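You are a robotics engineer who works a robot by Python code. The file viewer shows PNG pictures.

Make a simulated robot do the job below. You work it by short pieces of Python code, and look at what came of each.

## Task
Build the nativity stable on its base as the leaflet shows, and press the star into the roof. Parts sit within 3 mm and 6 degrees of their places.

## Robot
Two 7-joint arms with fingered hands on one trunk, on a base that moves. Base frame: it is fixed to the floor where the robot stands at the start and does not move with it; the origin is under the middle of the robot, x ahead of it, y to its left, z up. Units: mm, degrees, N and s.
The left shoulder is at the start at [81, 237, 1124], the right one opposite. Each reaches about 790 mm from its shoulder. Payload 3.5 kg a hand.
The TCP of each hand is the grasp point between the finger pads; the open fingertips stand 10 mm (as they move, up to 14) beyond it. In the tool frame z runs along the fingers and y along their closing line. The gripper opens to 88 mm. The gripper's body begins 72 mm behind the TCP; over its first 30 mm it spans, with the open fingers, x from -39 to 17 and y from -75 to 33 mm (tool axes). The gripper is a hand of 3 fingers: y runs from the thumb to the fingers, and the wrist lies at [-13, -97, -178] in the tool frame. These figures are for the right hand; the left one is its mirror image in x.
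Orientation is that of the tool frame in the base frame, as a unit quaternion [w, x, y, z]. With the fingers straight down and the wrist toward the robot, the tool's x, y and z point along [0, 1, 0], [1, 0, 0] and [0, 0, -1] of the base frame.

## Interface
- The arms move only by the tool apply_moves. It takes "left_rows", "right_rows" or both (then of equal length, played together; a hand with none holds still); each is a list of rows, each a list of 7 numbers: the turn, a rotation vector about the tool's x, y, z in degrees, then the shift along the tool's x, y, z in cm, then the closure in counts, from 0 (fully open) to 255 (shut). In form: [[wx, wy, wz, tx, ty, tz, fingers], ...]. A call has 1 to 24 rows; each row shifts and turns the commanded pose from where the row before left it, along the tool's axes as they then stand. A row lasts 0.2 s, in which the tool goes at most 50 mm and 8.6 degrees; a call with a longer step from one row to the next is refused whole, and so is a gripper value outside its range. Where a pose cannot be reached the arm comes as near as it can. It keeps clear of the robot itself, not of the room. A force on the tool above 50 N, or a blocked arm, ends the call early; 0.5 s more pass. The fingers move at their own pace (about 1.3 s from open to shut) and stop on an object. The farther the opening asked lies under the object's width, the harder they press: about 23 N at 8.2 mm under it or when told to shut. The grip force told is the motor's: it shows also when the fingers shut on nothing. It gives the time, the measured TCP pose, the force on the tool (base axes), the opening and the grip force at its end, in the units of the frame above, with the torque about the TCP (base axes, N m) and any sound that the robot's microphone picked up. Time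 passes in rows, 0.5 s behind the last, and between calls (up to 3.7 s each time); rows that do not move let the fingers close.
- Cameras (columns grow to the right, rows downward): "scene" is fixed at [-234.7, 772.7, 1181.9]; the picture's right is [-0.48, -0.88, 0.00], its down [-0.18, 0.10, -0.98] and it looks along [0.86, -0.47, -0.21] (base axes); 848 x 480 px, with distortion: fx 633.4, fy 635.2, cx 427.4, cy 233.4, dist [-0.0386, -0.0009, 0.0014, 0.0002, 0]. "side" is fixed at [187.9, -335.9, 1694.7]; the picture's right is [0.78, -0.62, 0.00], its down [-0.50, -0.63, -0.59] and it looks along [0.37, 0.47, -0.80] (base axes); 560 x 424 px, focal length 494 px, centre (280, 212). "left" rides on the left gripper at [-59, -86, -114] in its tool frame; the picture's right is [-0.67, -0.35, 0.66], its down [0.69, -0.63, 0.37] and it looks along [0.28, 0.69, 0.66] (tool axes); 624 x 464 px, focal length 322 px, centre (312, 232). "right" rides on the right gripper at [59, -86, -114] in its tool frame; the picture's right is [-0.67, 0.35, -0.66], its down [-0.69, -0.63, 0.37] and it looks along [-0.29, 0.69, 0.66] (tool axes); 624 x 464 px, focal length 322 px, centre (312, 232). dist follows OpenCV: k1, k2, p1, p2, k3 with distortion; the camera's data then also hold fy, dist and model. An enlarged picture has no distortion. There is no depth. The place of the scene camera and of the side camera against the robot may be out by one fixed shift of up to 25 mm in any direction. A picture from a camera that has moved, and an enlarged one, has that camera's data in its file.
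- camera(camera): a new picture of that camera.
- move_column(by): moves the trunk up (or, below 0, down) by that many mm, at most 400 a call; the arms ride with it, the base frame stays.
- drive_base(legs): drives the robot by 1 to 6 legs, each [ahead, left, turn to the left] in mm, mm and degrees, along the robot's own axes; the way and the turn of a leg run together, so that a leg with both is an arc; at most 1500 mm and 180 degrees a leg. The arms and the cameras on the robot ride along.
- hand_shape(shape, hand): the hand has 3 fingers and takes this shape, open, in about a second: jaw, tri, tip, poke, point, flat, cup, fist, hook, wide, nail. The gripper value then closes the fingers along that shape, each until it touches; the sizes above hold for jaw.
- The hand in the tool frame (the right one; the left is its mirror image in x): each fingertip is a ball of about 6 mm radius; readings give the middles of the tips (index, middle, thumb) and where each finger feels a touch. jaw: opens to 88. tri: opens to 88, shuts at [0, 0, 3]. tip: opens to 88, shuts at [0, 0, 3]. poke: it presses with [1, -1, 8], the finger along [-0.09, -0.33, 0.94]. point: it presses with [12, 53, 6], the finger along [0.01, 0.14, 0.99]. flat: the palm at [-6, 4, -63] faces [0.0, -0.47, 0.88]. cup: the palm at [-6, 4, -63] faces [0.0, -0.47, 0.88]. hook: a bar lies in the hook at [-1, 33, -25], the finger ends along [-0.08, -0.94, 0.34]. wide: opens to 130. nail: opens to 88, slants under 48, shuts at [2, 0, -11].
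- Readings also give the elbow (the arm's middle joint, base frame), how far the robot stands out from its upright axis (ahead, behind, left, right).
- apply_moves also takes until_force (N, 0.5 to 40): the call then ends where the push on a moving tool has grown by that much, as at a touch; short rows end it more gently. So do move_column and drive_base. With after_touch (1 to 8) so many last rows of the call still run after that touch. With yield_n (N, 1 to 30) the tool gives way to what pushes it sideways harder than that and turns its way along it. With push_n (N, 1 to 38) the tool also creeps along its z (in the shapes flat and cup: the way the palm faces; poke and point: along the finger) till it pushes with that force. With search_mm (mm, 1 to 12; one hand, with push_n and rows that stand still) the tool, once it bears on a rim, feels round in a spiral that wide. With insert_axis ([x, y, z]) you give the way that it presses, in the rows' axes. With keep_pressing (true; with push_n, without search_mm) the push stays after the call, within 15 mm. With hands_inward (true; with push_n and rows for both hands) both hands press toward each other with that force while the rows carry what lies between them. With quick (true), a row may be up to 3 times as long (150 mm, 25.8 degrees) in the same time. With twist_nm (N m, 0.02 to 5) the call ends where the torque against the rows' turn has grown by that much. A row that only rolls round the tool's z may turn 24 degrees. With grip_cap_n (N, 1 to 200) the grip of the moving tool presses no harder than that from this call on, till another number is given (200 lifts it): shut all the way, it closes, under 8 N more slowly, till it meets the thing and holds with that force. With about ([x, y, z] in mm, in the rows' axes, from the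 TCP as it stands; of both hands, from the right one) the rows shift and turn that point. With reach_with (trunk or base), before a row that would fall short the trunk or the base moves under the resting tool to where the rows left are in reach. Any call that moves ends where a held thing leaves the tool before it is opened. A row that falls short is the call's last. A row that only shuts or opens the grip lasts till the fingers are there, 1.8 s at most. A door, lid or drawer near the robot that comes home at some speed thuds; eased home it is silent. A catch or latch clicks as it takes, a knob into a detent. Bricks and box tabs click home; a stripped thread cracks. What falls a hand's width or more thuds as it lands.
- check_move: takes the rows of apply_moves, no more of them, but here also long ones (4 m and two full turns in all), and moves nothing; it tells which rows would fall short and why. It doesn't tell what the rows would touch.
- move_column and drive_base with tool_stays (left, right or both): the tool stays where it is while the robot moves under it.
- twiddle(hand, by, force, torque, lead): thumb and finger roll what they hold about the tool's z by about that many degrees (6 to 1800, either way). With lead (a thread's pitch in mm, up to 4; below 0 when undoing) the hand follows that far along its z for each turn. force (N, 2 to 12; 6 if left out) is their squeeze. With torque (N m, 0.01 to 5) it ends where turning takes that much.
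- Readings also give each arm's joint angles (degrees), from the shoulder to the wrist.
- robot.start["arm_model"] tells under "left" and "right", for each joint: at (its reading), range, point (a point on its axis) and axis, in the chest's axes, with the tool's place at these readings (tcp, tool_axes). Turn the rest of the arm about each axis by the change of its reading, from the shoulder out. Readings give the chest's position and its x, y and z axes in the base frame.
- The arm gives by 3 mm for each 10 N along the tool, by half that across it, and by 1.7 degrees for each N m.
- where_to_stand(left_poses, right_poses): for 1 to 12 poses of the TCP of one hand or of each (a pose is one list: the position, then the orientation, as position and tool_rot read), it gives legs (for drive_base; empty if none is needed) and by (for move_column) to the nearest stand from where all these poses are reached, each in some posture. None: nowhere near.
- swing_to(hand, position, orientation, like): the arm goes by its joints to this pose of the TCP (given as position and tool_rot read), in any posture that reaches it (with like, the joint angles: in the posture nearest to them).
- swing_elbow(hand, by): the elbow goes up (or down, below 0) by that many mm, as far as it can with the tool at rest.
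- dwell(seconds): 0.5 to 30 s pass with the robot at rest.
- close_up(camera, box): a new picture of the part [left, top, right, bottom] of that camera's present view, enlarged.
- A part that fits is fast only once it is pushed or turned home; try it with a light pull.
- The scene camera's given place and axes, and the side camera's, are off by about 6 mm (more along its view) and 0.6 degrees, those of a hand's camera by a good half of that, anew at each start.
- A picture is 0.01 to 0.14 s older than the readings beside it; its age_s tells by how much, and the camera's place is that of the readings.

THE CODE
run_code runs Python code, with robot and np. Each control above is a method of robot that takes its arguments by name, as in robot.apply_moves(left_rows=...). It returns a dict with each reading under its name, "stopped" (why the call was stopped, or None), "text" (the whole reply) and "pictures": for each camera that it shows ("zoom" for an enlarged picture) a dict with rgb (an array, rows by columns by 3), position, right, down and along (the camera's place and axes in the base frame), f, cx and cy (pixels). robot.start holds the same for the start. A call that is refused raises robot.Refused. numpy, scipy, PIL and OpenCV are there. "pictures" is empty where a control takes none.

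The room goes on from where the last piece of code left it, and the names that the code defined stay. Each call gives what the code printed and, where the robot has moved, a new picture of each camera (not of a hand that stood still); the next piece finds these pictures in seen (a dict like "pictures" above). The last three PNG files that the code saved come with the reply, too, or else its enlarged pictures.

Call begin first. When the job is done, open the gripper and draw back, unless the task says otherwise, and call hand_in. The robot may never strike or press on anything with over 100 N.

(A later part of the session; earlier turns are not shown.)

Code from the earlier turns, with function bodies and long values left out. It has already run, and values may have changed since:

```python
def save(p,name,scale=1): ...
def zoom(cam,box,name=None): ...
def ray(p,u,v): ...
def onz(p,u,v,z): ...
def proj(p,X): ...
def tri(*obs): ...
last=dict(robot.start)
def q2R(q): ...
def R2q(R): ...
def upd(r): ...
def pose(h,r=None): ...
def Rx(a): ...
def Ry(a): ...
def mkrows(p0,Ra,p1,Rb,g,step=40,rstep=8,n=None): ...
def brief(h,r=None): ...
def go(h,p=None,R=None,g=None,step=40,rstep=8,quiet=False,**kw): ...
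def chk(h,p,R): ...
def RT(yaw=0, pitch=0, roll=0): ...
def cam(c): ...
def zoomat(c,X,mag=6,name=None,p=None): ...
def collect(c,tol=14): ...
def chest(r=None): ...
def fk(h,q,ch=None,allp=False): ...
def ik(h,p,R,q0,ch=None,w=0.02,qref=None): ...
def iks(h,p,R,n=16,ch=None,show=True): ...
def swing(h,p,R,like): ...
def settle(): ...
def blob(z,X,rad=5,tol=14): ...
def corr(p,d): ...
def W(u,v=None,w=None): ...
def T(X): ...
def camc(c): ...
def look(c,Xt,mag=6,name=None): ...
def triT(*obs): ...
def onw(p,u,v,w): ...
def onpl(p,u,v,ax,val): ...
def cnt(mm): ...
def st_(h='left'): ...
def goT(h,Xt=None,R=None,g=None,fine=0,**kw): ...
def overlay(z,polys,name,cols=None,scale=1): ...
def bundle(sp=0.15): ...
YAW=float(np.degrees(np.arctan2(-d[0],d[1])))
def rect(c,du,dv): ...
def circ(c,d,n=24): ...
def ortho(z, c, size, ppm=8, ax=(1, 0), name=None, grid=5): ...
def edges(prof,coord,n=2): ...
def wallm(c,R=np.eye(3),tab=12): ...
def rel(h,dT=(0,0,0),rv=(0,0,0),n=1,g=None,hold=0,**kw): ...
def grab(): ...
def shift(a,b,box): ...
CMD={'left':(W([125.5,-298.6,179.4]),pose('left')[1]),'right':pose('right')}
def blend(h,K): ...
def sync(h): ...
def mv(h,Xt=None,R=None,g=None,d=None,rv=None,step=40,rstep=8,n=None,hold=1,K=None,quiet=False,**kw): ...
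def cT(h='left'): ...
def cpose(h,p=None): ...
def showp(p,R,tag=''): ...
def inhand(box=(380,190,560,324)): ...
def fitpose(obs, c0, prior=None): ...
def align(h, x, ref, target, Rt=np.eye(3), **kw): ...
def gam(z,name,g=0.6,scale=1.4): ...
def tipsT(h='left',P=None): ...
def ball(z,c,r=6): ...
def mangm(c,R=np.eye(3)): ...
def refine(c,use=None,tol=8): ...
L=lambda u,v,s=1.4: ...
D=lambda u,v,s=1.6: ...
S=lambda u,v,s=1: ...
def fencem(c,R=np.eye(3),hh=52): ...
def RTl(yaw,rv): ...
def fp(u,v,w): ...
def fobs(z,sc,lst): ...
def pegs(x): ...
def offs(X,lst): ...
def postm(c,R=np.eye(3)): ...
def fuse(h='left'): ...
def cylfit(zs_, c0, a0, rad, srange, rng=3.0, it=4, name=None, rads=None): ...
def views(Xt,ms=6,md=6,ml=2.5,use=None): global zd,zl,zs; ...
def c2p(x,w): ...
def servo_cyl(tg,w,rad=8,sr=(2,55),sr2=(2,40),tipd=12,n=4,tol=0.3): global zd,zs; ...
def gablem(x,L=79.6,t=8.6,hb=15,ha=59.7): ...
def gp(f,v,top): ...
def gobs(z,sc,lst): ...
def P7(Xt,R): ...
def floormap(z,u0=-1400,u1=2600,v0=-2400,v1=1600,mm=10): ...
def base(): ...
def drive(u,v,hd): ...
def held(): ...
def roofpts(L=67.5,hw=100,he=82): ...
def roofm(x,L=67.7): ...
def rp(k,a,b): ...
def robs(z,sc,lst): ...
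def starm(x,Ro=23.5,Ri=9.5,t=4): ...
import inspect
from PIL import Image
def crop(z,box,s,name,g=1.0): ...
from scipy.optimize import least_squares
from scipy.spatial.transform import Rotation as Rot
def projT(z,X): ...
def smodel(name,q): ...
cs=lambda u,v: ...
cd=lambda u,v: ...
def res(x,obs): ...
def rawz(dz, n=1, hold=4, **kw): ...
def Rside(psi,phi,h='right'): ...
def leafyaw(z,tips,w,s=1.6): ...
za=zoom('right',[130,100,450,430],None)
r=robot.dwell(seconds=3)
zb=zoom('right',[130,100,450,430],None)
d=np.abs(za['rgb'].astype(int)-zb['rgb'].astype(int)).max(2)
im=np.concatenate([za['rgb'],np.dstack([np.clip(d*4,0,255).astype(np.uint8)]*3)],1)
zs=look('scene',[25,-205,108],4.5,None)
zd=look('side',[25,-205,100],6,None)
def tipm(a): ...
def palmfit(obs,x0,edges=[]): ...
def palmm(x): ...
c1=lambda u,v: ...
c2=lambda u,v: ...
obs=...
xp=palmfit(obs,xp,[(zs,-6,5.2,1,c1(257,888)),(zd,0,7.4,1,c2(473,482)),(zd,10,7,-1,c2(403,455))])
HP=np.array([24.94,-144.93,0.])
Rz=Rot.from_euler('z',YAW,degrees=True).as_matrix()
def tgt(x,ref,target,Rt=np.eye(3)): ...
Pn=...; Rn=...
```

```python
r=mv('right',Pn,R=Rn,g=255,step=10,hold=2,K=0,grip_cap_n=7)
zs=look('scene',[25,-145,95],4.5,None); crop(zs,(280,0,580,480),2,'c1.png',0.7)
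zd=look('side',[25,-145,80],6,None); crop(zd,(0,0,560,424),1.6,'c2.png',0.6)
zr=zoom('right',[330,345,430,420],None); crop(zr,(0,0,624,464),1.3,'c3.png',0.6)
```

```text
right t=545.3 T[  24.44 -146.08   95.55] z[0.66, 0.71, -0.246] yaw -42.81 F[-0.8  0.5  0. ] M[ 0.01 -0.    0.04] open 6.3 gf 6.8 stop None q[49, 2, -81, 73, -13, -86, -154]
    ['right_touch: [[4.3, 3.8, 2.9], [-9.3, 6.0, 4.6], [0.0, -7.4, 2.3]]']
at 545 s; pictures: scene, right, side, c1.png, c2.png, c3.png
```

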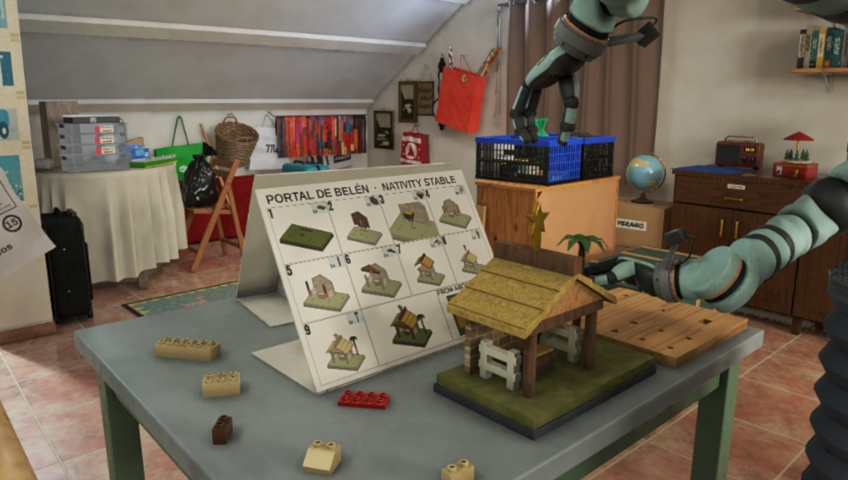

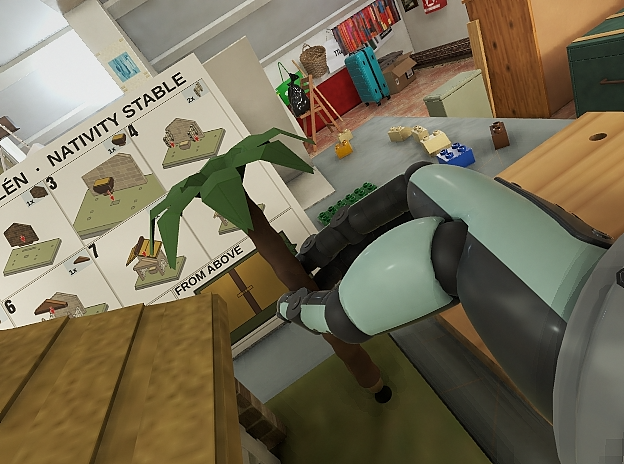

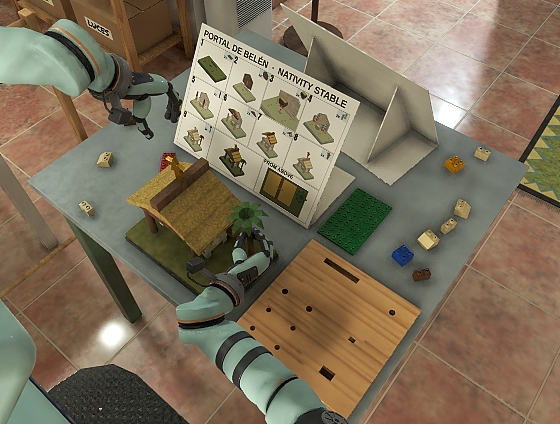

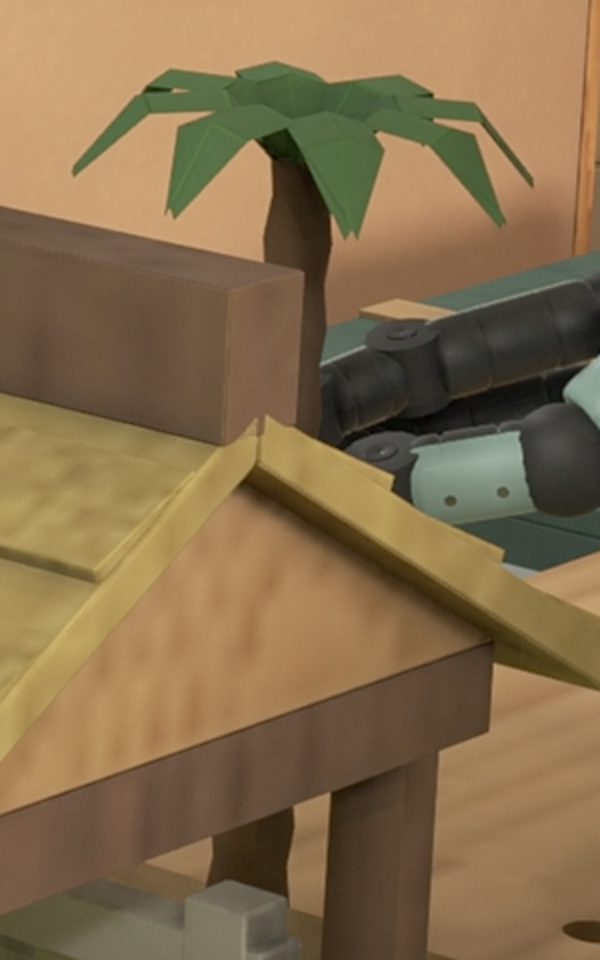

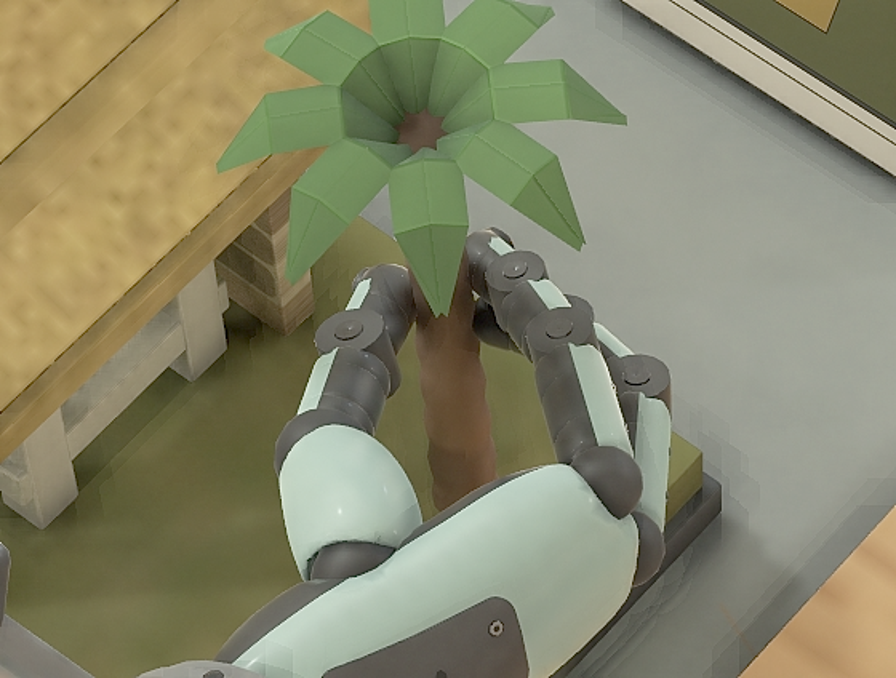

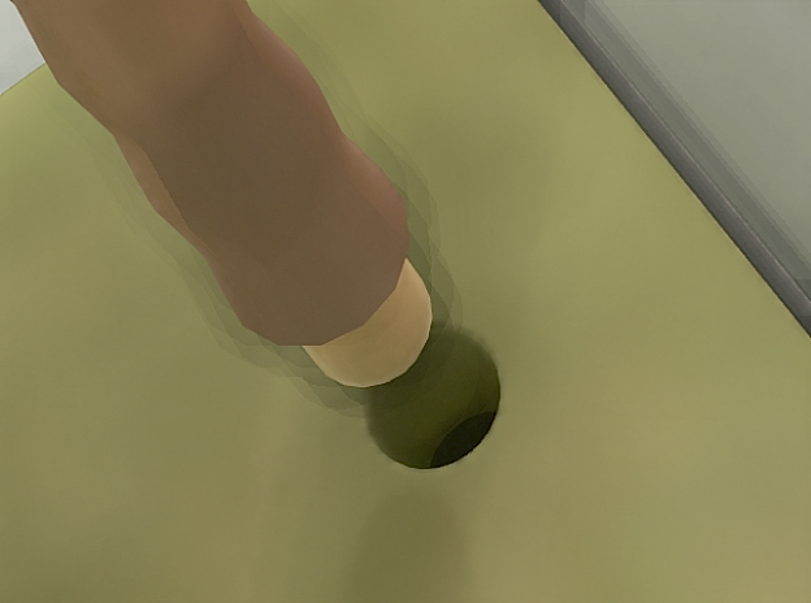

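```python
zr2=dict(zr); pp=projT(zr,HP); print(pp*1.3)
dd=np.array([434,398])/1.3-pp; zr2['cx']=zr['cx']+dd[0]; zr2['cy']=zr['cy']+dd[1]
obs=[(zs,tipm(45),c1(72,176)),(zs,tipm(90),c1(171,215)),(zs,tipm(135),c1(351,237)),(zs,tipm(180),c1(505,226)),(zs,tipm(225),c1(533,187)),
(zd,tipm(135),c2(217,170)),(zd,tipm(180),c2(290,282)),(zd,tipm(225),c2(441,317)),(zd,tipm(270),c2(583,248)),(zd,tipm(315),c2(627,123)),(zd,tipm(90),c2(265,47)),(zd,tipm(0),c2(553,11))]
xp=palmfit(obs,[25,-145,18,0,0,0])
ed=[(zs,25,7,-1,c1(212,860)),(zs,25,7,1,c1(290,860)),(zd,12,7,-1,c2(431,480)),(zd,12,7,1,c2(495,470))]
xp=palmfit(obs,xp,ed)
overlay(zr2,palmm(xp)+[circ(HP,11.4)],'o1.png',scale=1.3)
overlay(zs,palmm(xp),'o2.png',scale=1.5); overlay(zd,palmm(xp),'o3.png',scale=1.6)
```

```text
[412.46 433.06]
pose [  25.8  -144.21   17.99    0.03   -1.01    1.39] peg end [  26.01 -144.21    5.99]
[ 0.2  0.1 -0.5  1.1  0.8  0.6  0.4 -0.5  0.5 -0.  -0.4 -1.  -1.2  0.8  0.9  0.3  0.8  0.5  0.4 -1.   0.6 -1.8 -0.7  0.5]
pose [  26.6  -144.4    18.08   -0.05   -1.36    1.32] peg end [  26.88 -144.41    6.08]
[ 0.3 -0.6 -0.6  1.   0.7  1.   0.3  0.   0.6  0.1 -0.3 -0.8 -1.1  1.   0.8  0.4  0.7  0.4  0.5 -1.4  0.8 -1.9 -0.6  0.1  1.1 -1.3  1.3 -1.2]
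at 545 s; pictures: o1.png, o2.png, o3.png
```

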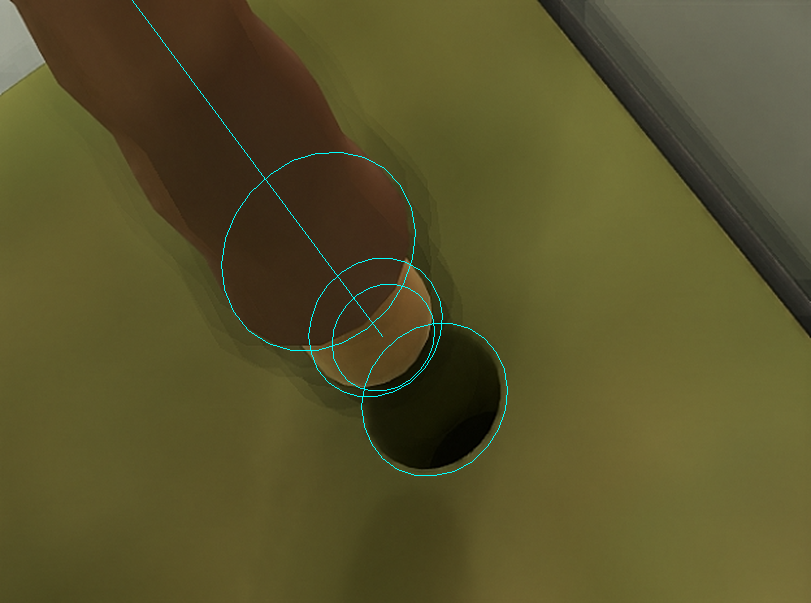

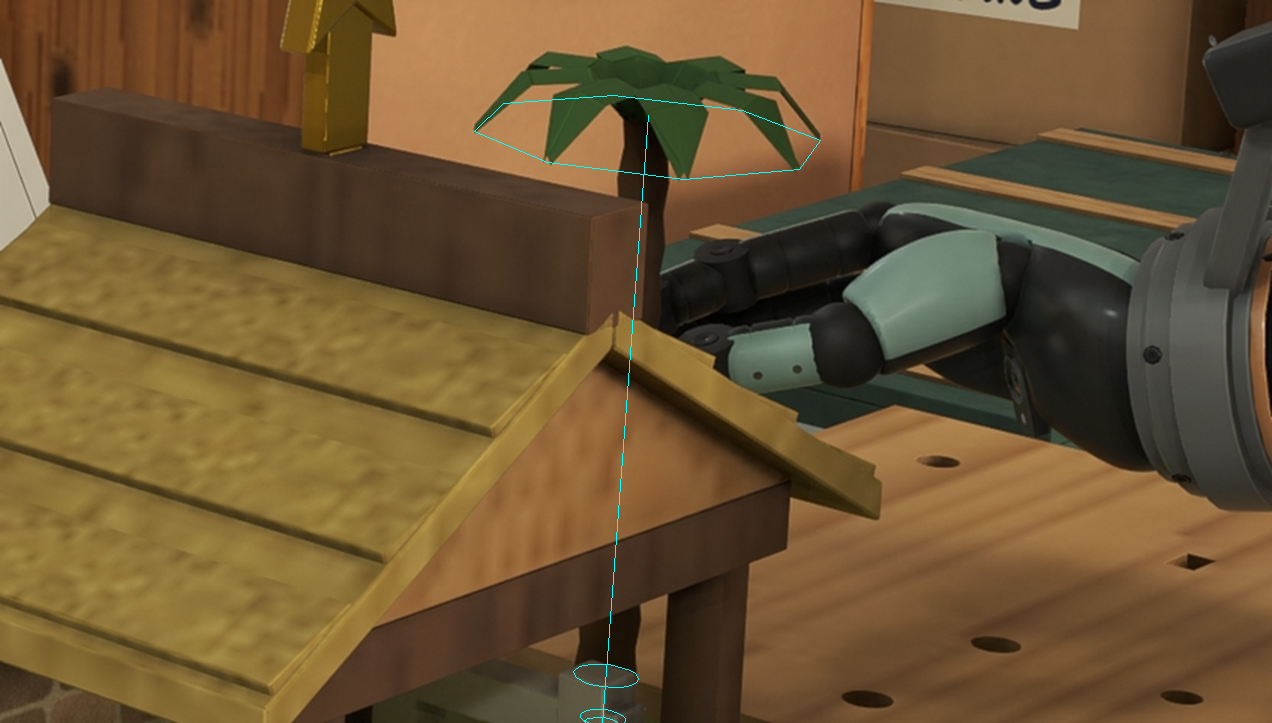

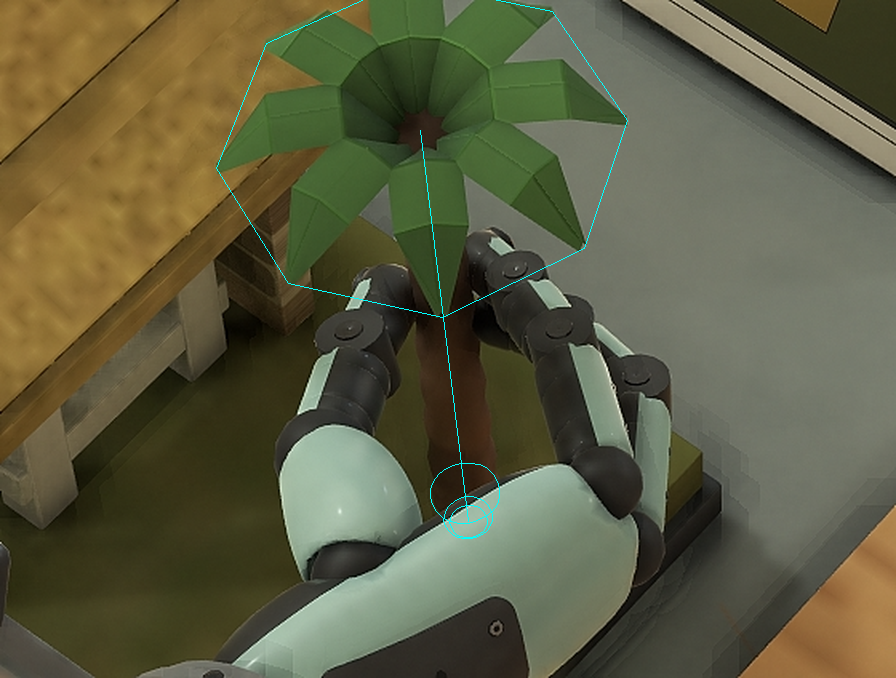

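```python
xq=xp.copy(); xq[1]+=0.15
Pn,Rn=tgt(xq,[0,0,-12],HP+[-0.2,-0.05,2.0]); print(Pn)
r=mv('right',Pn,R=Rn,g=255,step=2.5,hold=1,K=0)
zs=look('scene',[25,-145,95],4.5,None); crop(zs,(280,0,580,480),2,'c1.png',0.7)
zd=look('side',[25,-145,80],6,None); crop(zd,(0,0,560,424),1.6,'c2.png',0.6)
zr=zoom('right',[330,345,430,420],None); crop(zr,(0,0,624,464),1.3,'c3.png',0.6)
```

```text
[  25.63 -146.78   91.29]
right t=546.0 T[  25.37 -145.16   90.85] z[0.672, 0.692, -0.263] yaw -44.27 F[-1.7  0.4 -0.1] M[-0.01  0.01  0.01] open 6.3 gf 6.7 stop None q[48, 1, -80, 72, -12, -87, -155]
    ['right_touch: [[4.3, 4.7, 2.7], [-8.5, 6.2, 3.6], [0.2, -7.1, 2.4]]']
at 546 s; pictures: scene, right, side, c1.png, c2.png, c3.png
```

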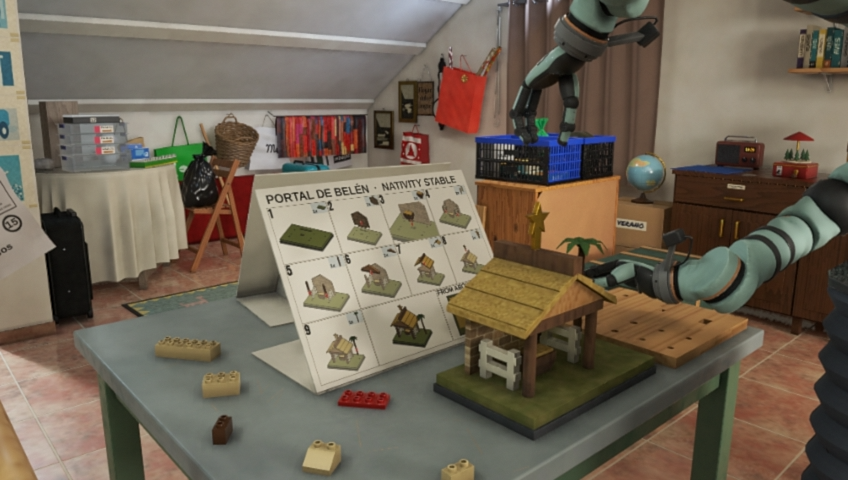

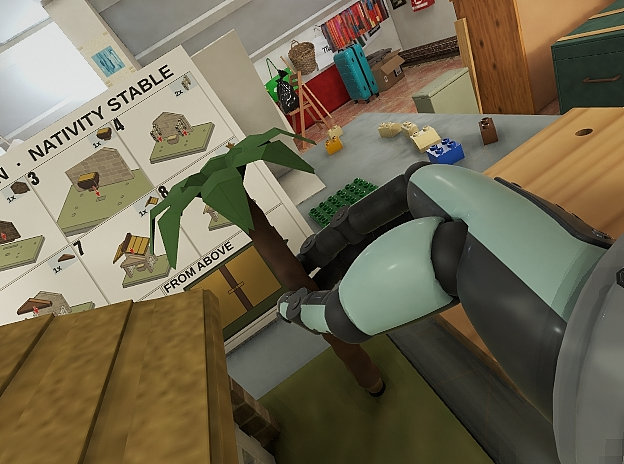

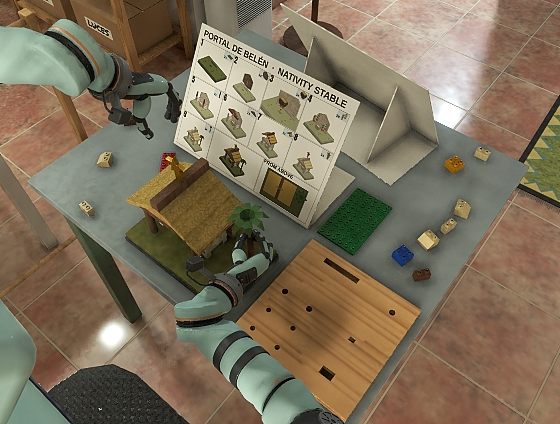

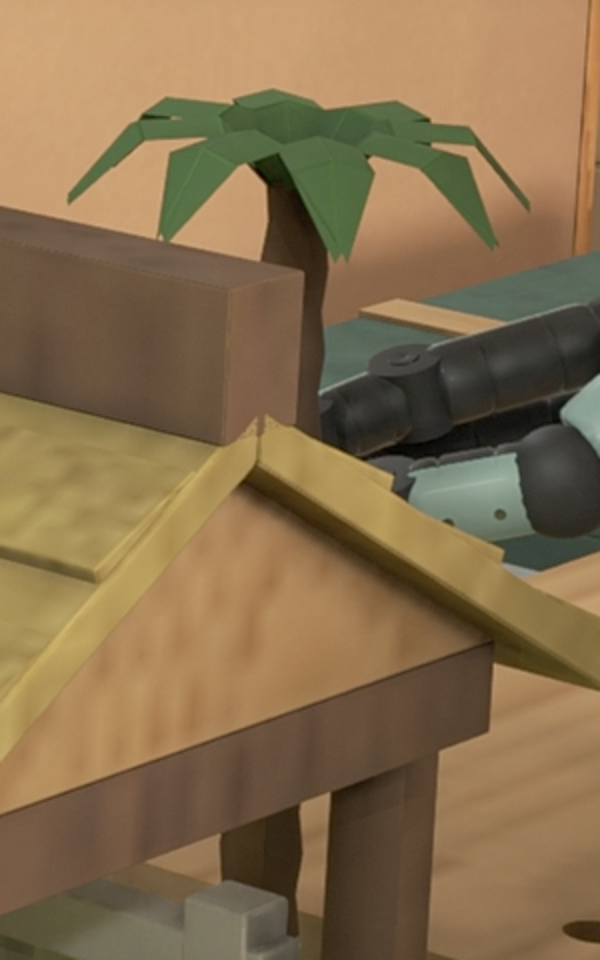

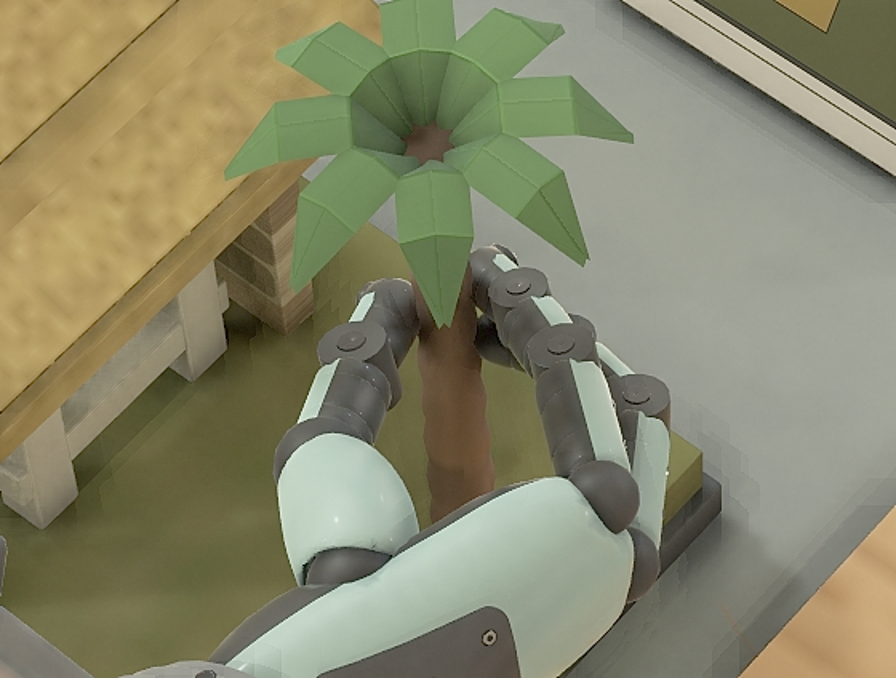

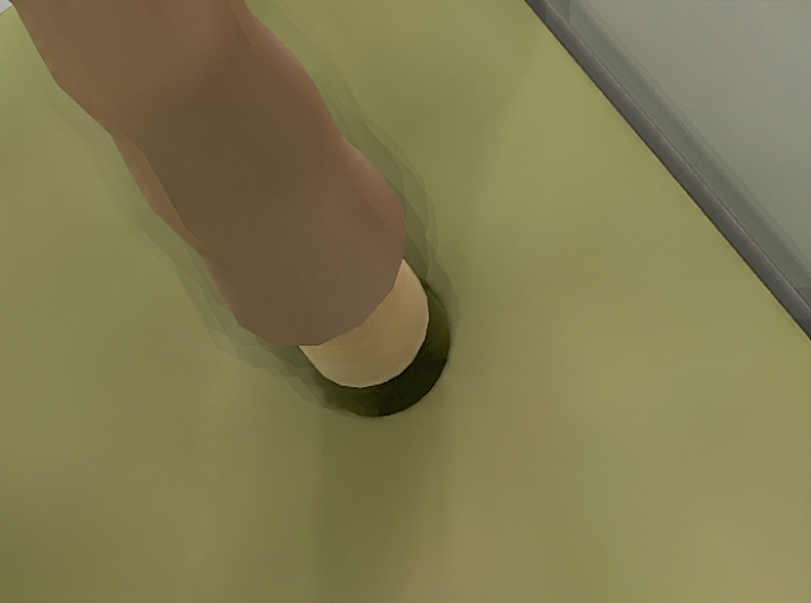

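```python
c=cT('right')
r=mv('right',c+[-0.1,-0.1,-15],g=255,step=1.5,K=0,until_force=3)
print(r['stopped'], cT('right'))
zs=look('scene',[25,-145,95],4.5,None); crop(zs,(280,0,580,480),2,'c1.png',0.7)
zd=look('side',[25,-145,80],6,None); crop(zd,(0,0,560,424),1.6,'c2.png',0.6)
zr=zoom('right',[330,345,430,420],None); crop(zr,(0,0,624,464),1.3,'c3.png',0.6)
```

```text
right t=548.7 T[  24.82 -145.75   77.45] z[0.673, 0.693, -0.26] yaw -44.26 F[ 1.1 -0.1  0.7] M[0.   0.02 0.01] open 6.8 gf 7.2 stop None q[48, 0, -82, 69, -13, -86, -153]
    ['right_touch: [[4.5, 3.9, 3.2], [-8.9, 4.9, 4.6], [1.5, -7.4, 2.3]]']
None [  25.53 -146.88   76.29]
at 549 s; pictures: scene, right, side, c1.png, c2.png, c3.png
```

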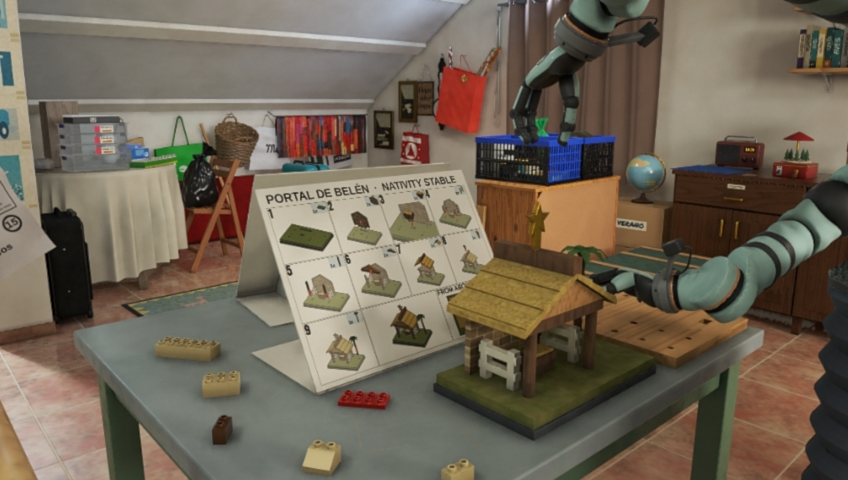

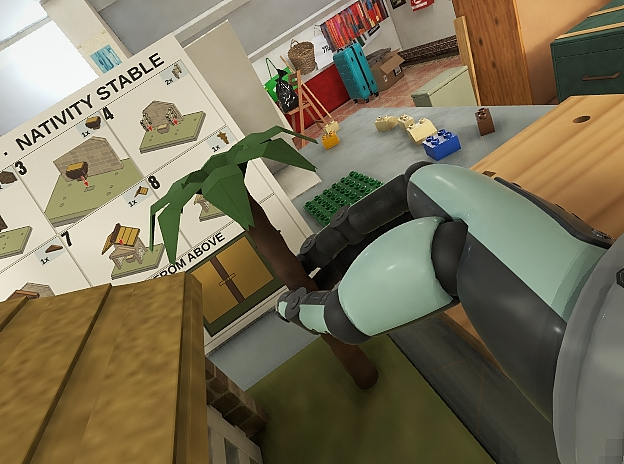

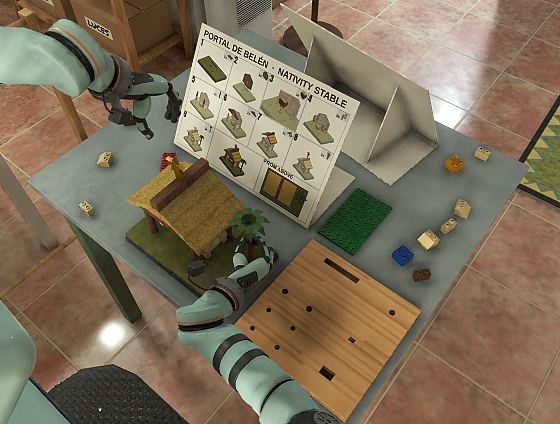

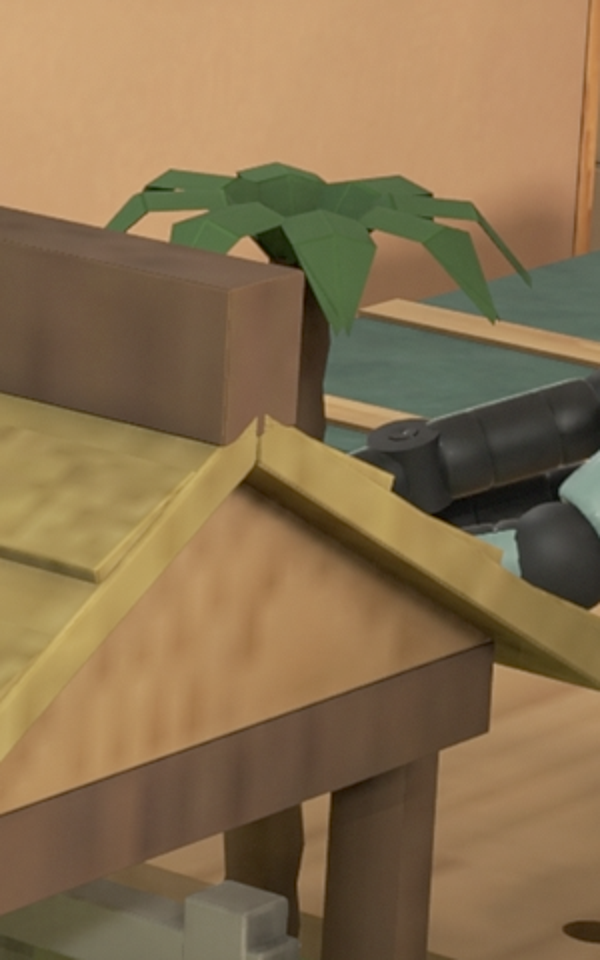

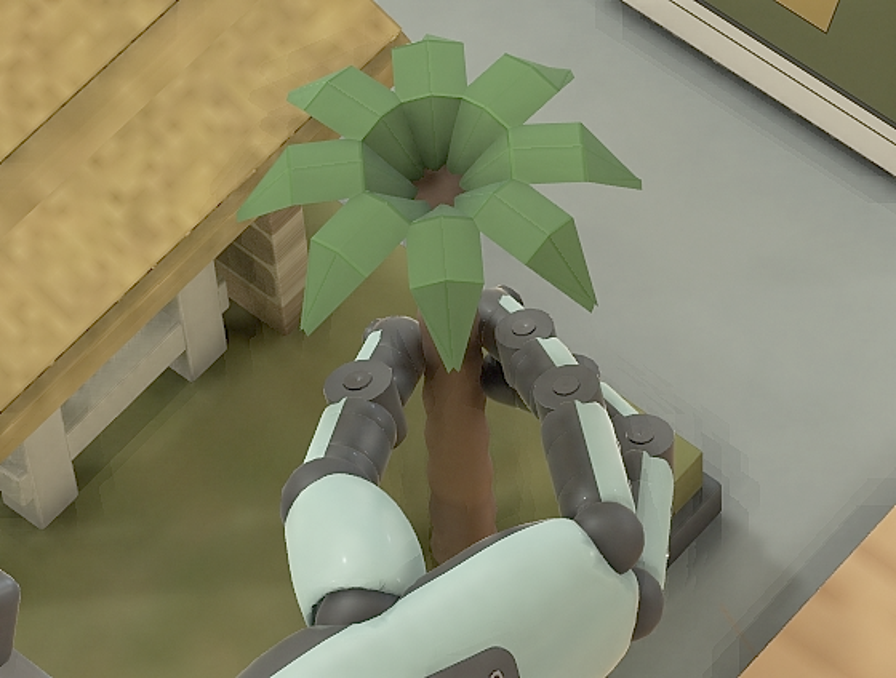

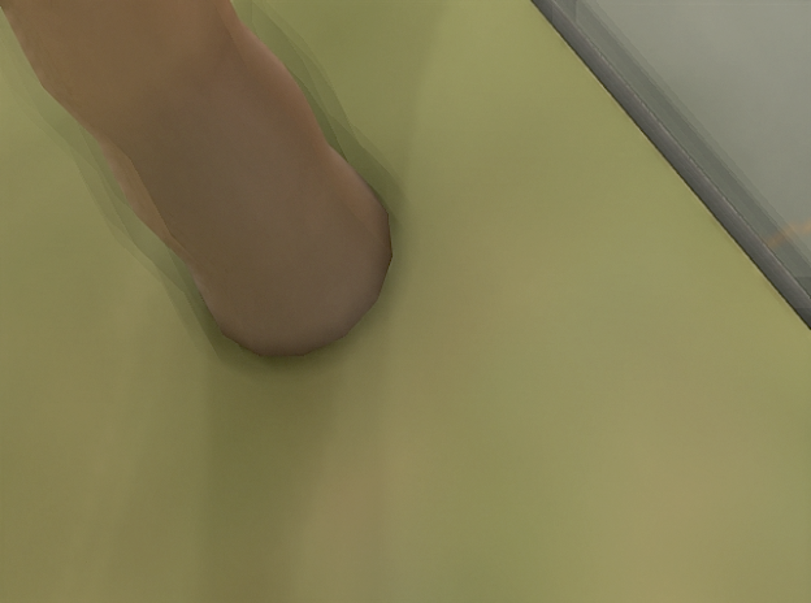

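```python
cc,yw=leafyaw(zd,[(237,219),(305,335),(453,371),(596,309),(641,188),(288,98),(572,75)],130.3)
r=mv('right',g=cnt(30),hold=4,K=0)
zs=look('scene',[25,-145,95],4.5,None); crop(zs,(280,0,580,480),2,'c1.png',0.7)
zd=look('side',[25,-145,80],6,None); crop(zd,(0,0,560,424),1.6,'c2.png',0.6)
zr=zoom('right',[330,345,430,420],None); crop(zr,(0,0,624,464),1.3,'c3.png',0.6)
```

```text
crown [  24.59 -146.42] 39.1 [-0.1  0.5 -0.3 -0.3 -1.5 -0.  -0.6] -0.3
right t=550.8 T[  24.77 -145.53   77.15] z[0.672, 0.692, -0.263] yaw -44.27 F[ 0.2 -0.4 -0.3] M[ 0.02  0.02 -0.02] open 29.1 gf 0.0 stop None q[48, 0, -82, 69, -13, -85, -153]
at 551 s; pictures: scene, right, side, c1.png, c2.png, c3.png
```

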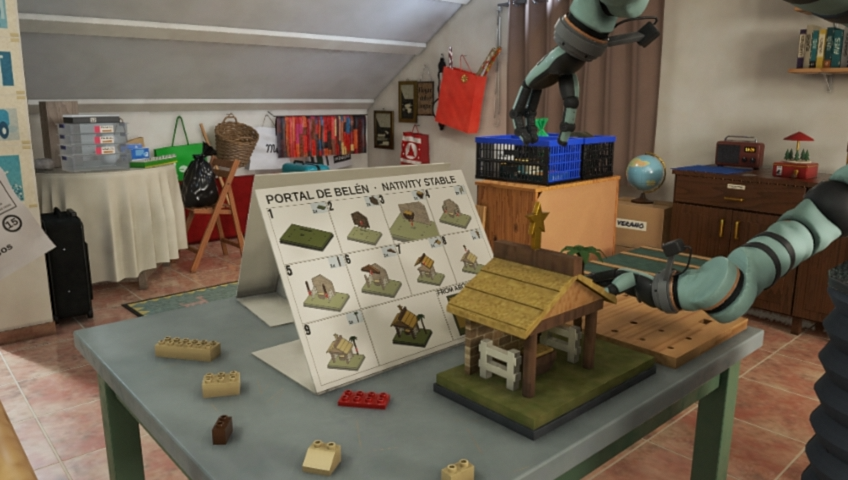

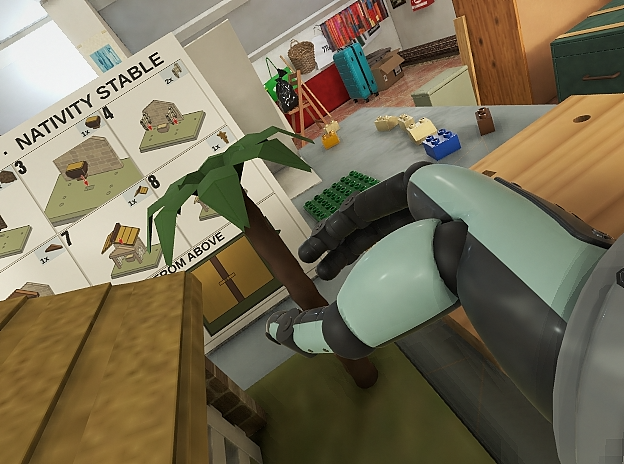

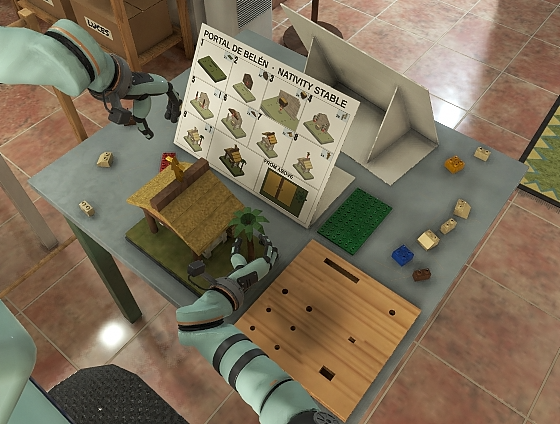

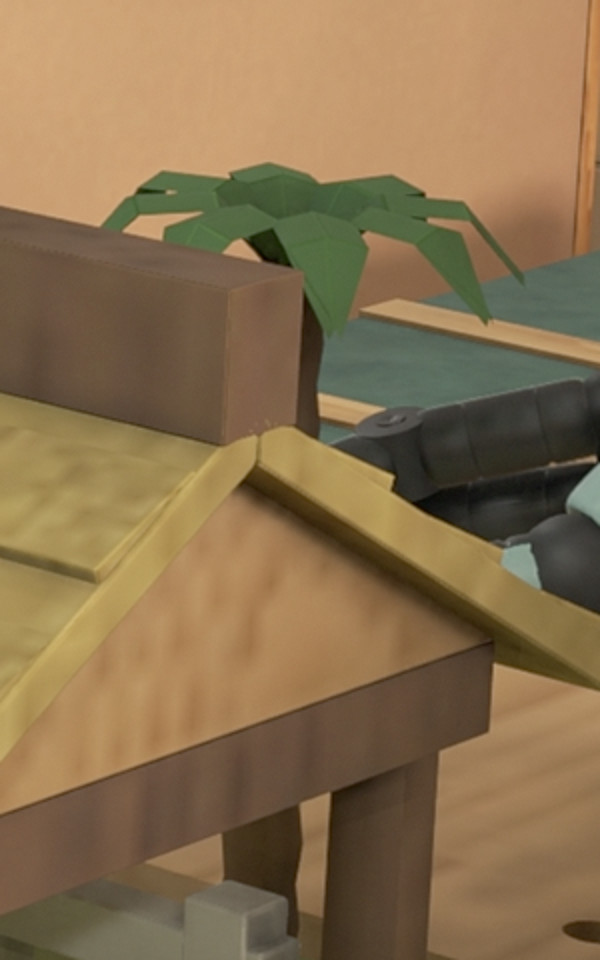

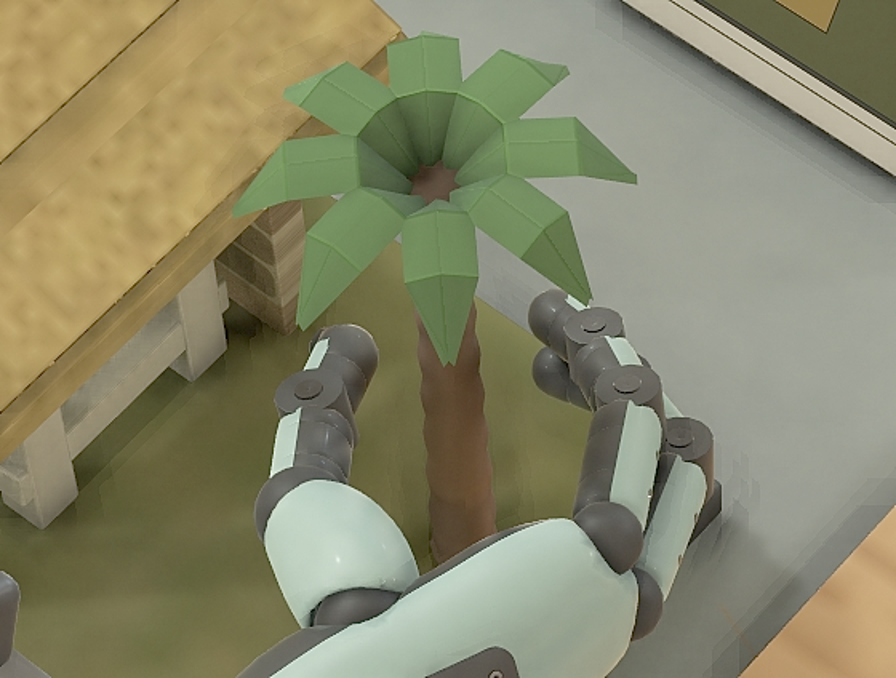

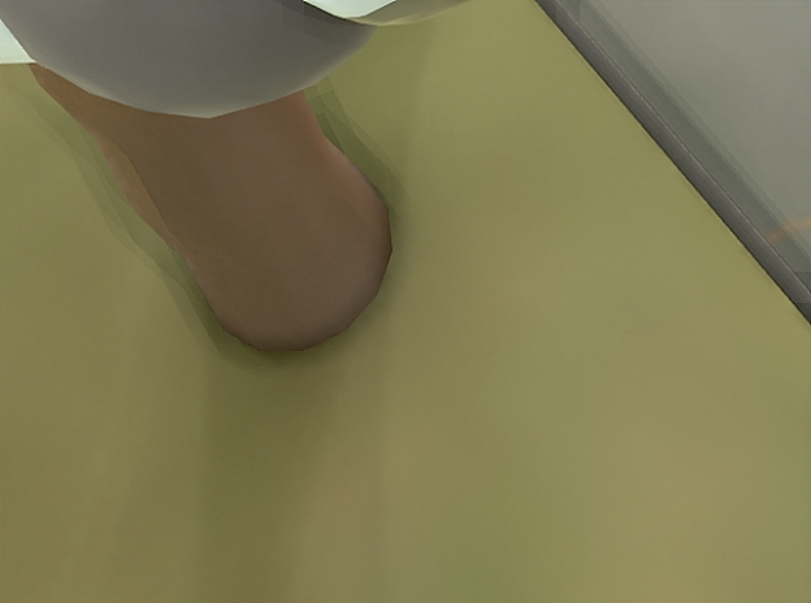

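```python
c=cT('right')
r=mv('right',c+[-35,-37,4],step=6,K=0,until_force=4)
r=mv('right',[-30,-260,110],step=15)
r=mv('right',[-20,-480,260],R=Rside(55,15),g=0,step=30)
zs=look('scene',[0,-40,95],2.3,None)
zd=look('side',[0,-50,70],2.6,None)
xpalm=np.r_[HP,0,0,0]
pl=starm([-0.3,-0.1,211.7,0,0,0],Ro=23.3,t=3.4)+roofm([0,0,171.5,0,0,0])+palmm(xpalm)
overlay(zs,pl,'o1.png',scale=1.5); overlay(zd,pl,'o2.png',scale=2)
```

```text
right t=553.3 T[ -10.49 -183.93   79.85] z[0.672, 0.692, -0.263] yaw -44.27 F[0.1 0.1 0.8] M[-0.01 -0.03 -0.02] open 29.1 gf 0.1 stop None q[42, 8, -82, 84, -14, -92, -154]
right t=554.8 T[ -32.95 -260.96  111.35] z[0.672, 0.692, -0.263] yaw -44.27 F[-0.5 -0.6 -0.2] M[ 0.02 -0.03  0.  ] open 29.1 gf 0.0 stop None q[39, 23, -82, 105, -12, -97, -156]
right t=557.3 T[ -21.02 -480.77  259.65] z[0.557, 0.791, -0.254] yaw -35.17 F[ 0.3 -0.4  0.6] M[ 0.04 -0.02  0.02] open 81.0 gf 0.2 stop None q[52, 84, -82, 139, -13, -64, -151]
at 558 s; pictures: scene, right, side, o1.png, o2.png
```

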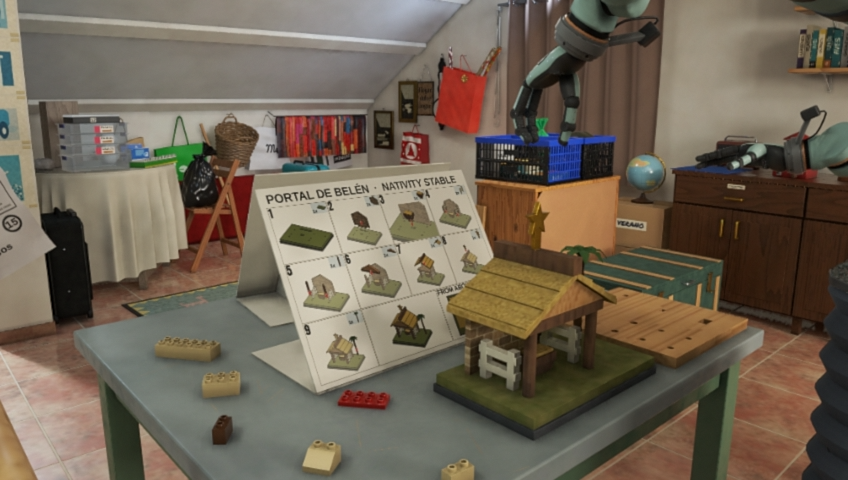

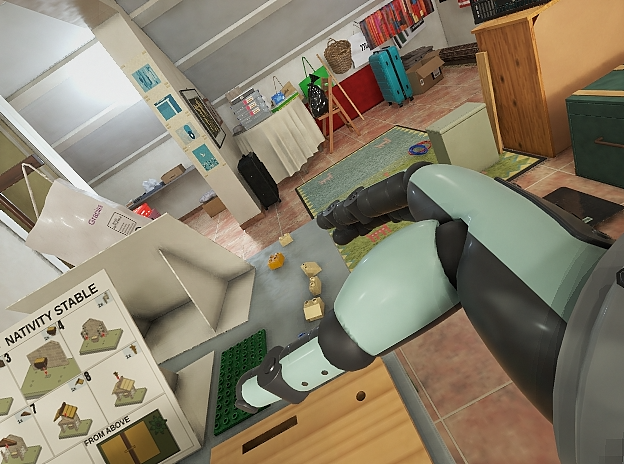

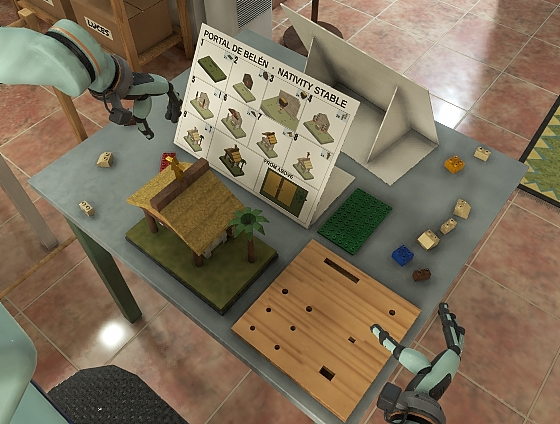

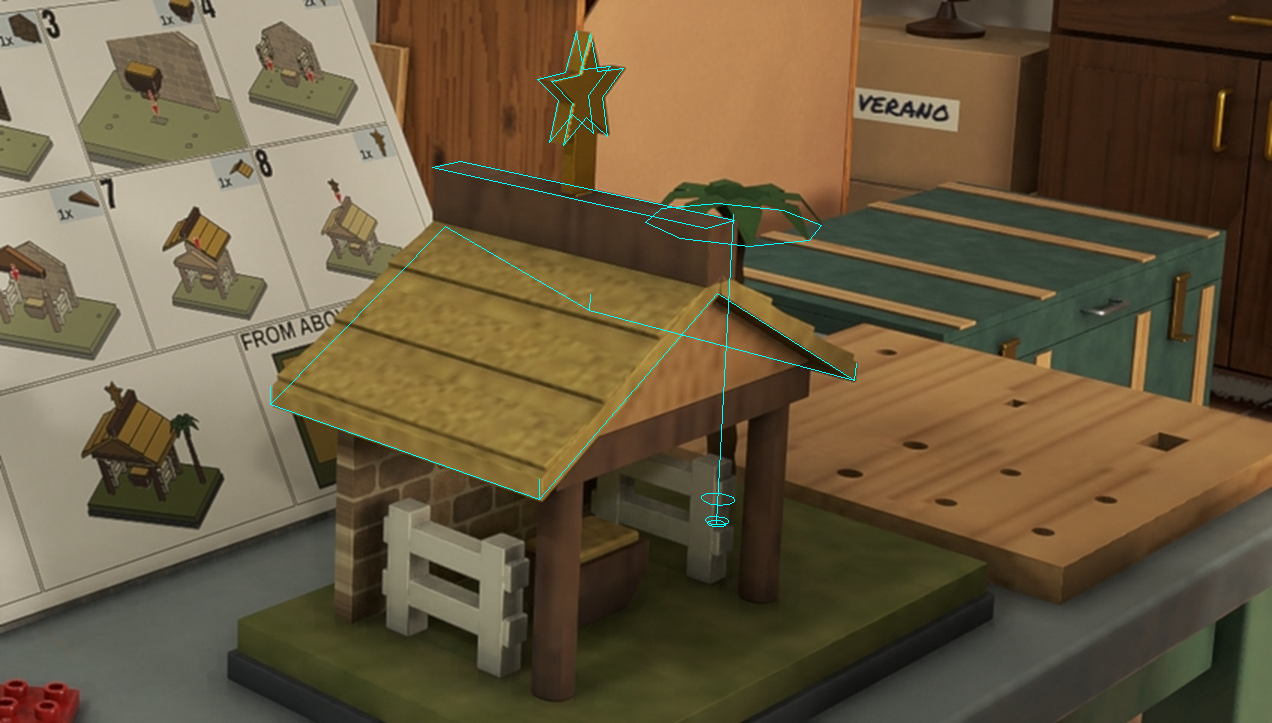

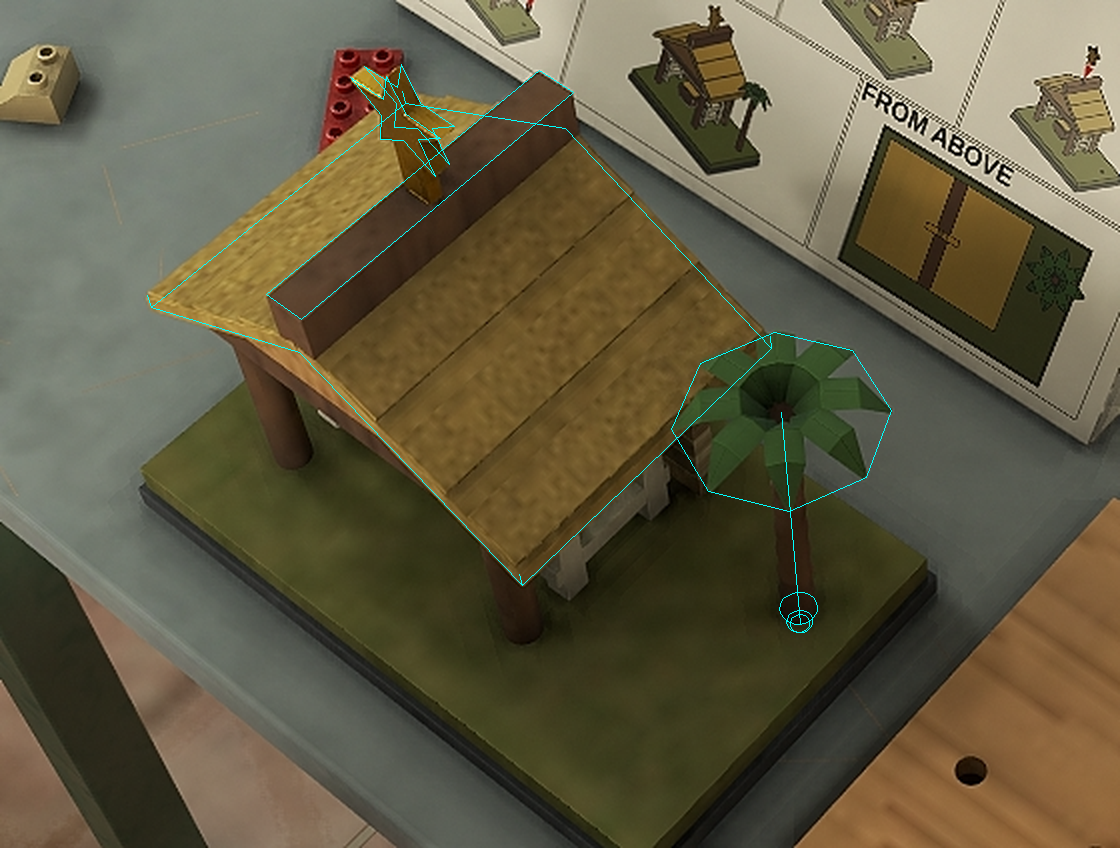

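```python
r=mv('left',[-60,60,380],g=0,step=25,hold=3)
r=robot.dwell(seconds=3); upd(r); print(r['left_opening'],r['right_opening'])
a=robot.start['pictures']['side']['rgb']; b=robot.camera(camera='side')['pictures']['side']['rgb']
Image.fromarray(np.concatenate([a,b],1)).resize((1680,636),Image.BICUBIC).save('cmp1.png')
a=robot.start['pictures']['scene']['rgb']; b=robot.camera(camera='scene')['pictures']['scene']['rgb']
Image.fromarray(np.concatenate([a,b],0)).save('cmp2.png')
zs=look('scene',[0,0,40],4,None)
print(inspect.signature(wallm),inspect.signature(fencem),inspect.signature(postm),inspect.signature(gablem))
crop(zs,(0,0,848,480),1.6,'c1.png',0.7)
```

```text
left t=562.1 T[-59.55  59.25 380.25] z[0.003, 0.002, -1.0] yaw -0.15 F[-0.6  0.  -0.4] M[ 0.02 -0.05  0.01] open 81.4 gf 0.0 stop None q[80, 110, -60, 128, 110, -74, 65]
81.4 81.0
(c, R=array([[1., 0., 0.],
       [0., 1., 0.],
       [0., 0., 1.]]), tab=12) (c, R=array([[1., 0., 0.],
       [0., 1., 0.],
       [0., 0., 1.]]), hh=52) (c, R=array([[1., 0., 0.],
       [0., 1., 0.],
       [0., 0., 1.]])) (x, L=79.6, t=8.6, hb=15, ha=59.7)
at 568 s; pictures: scene, left, side, cmp1.png, cmp2.png, c1.png
```

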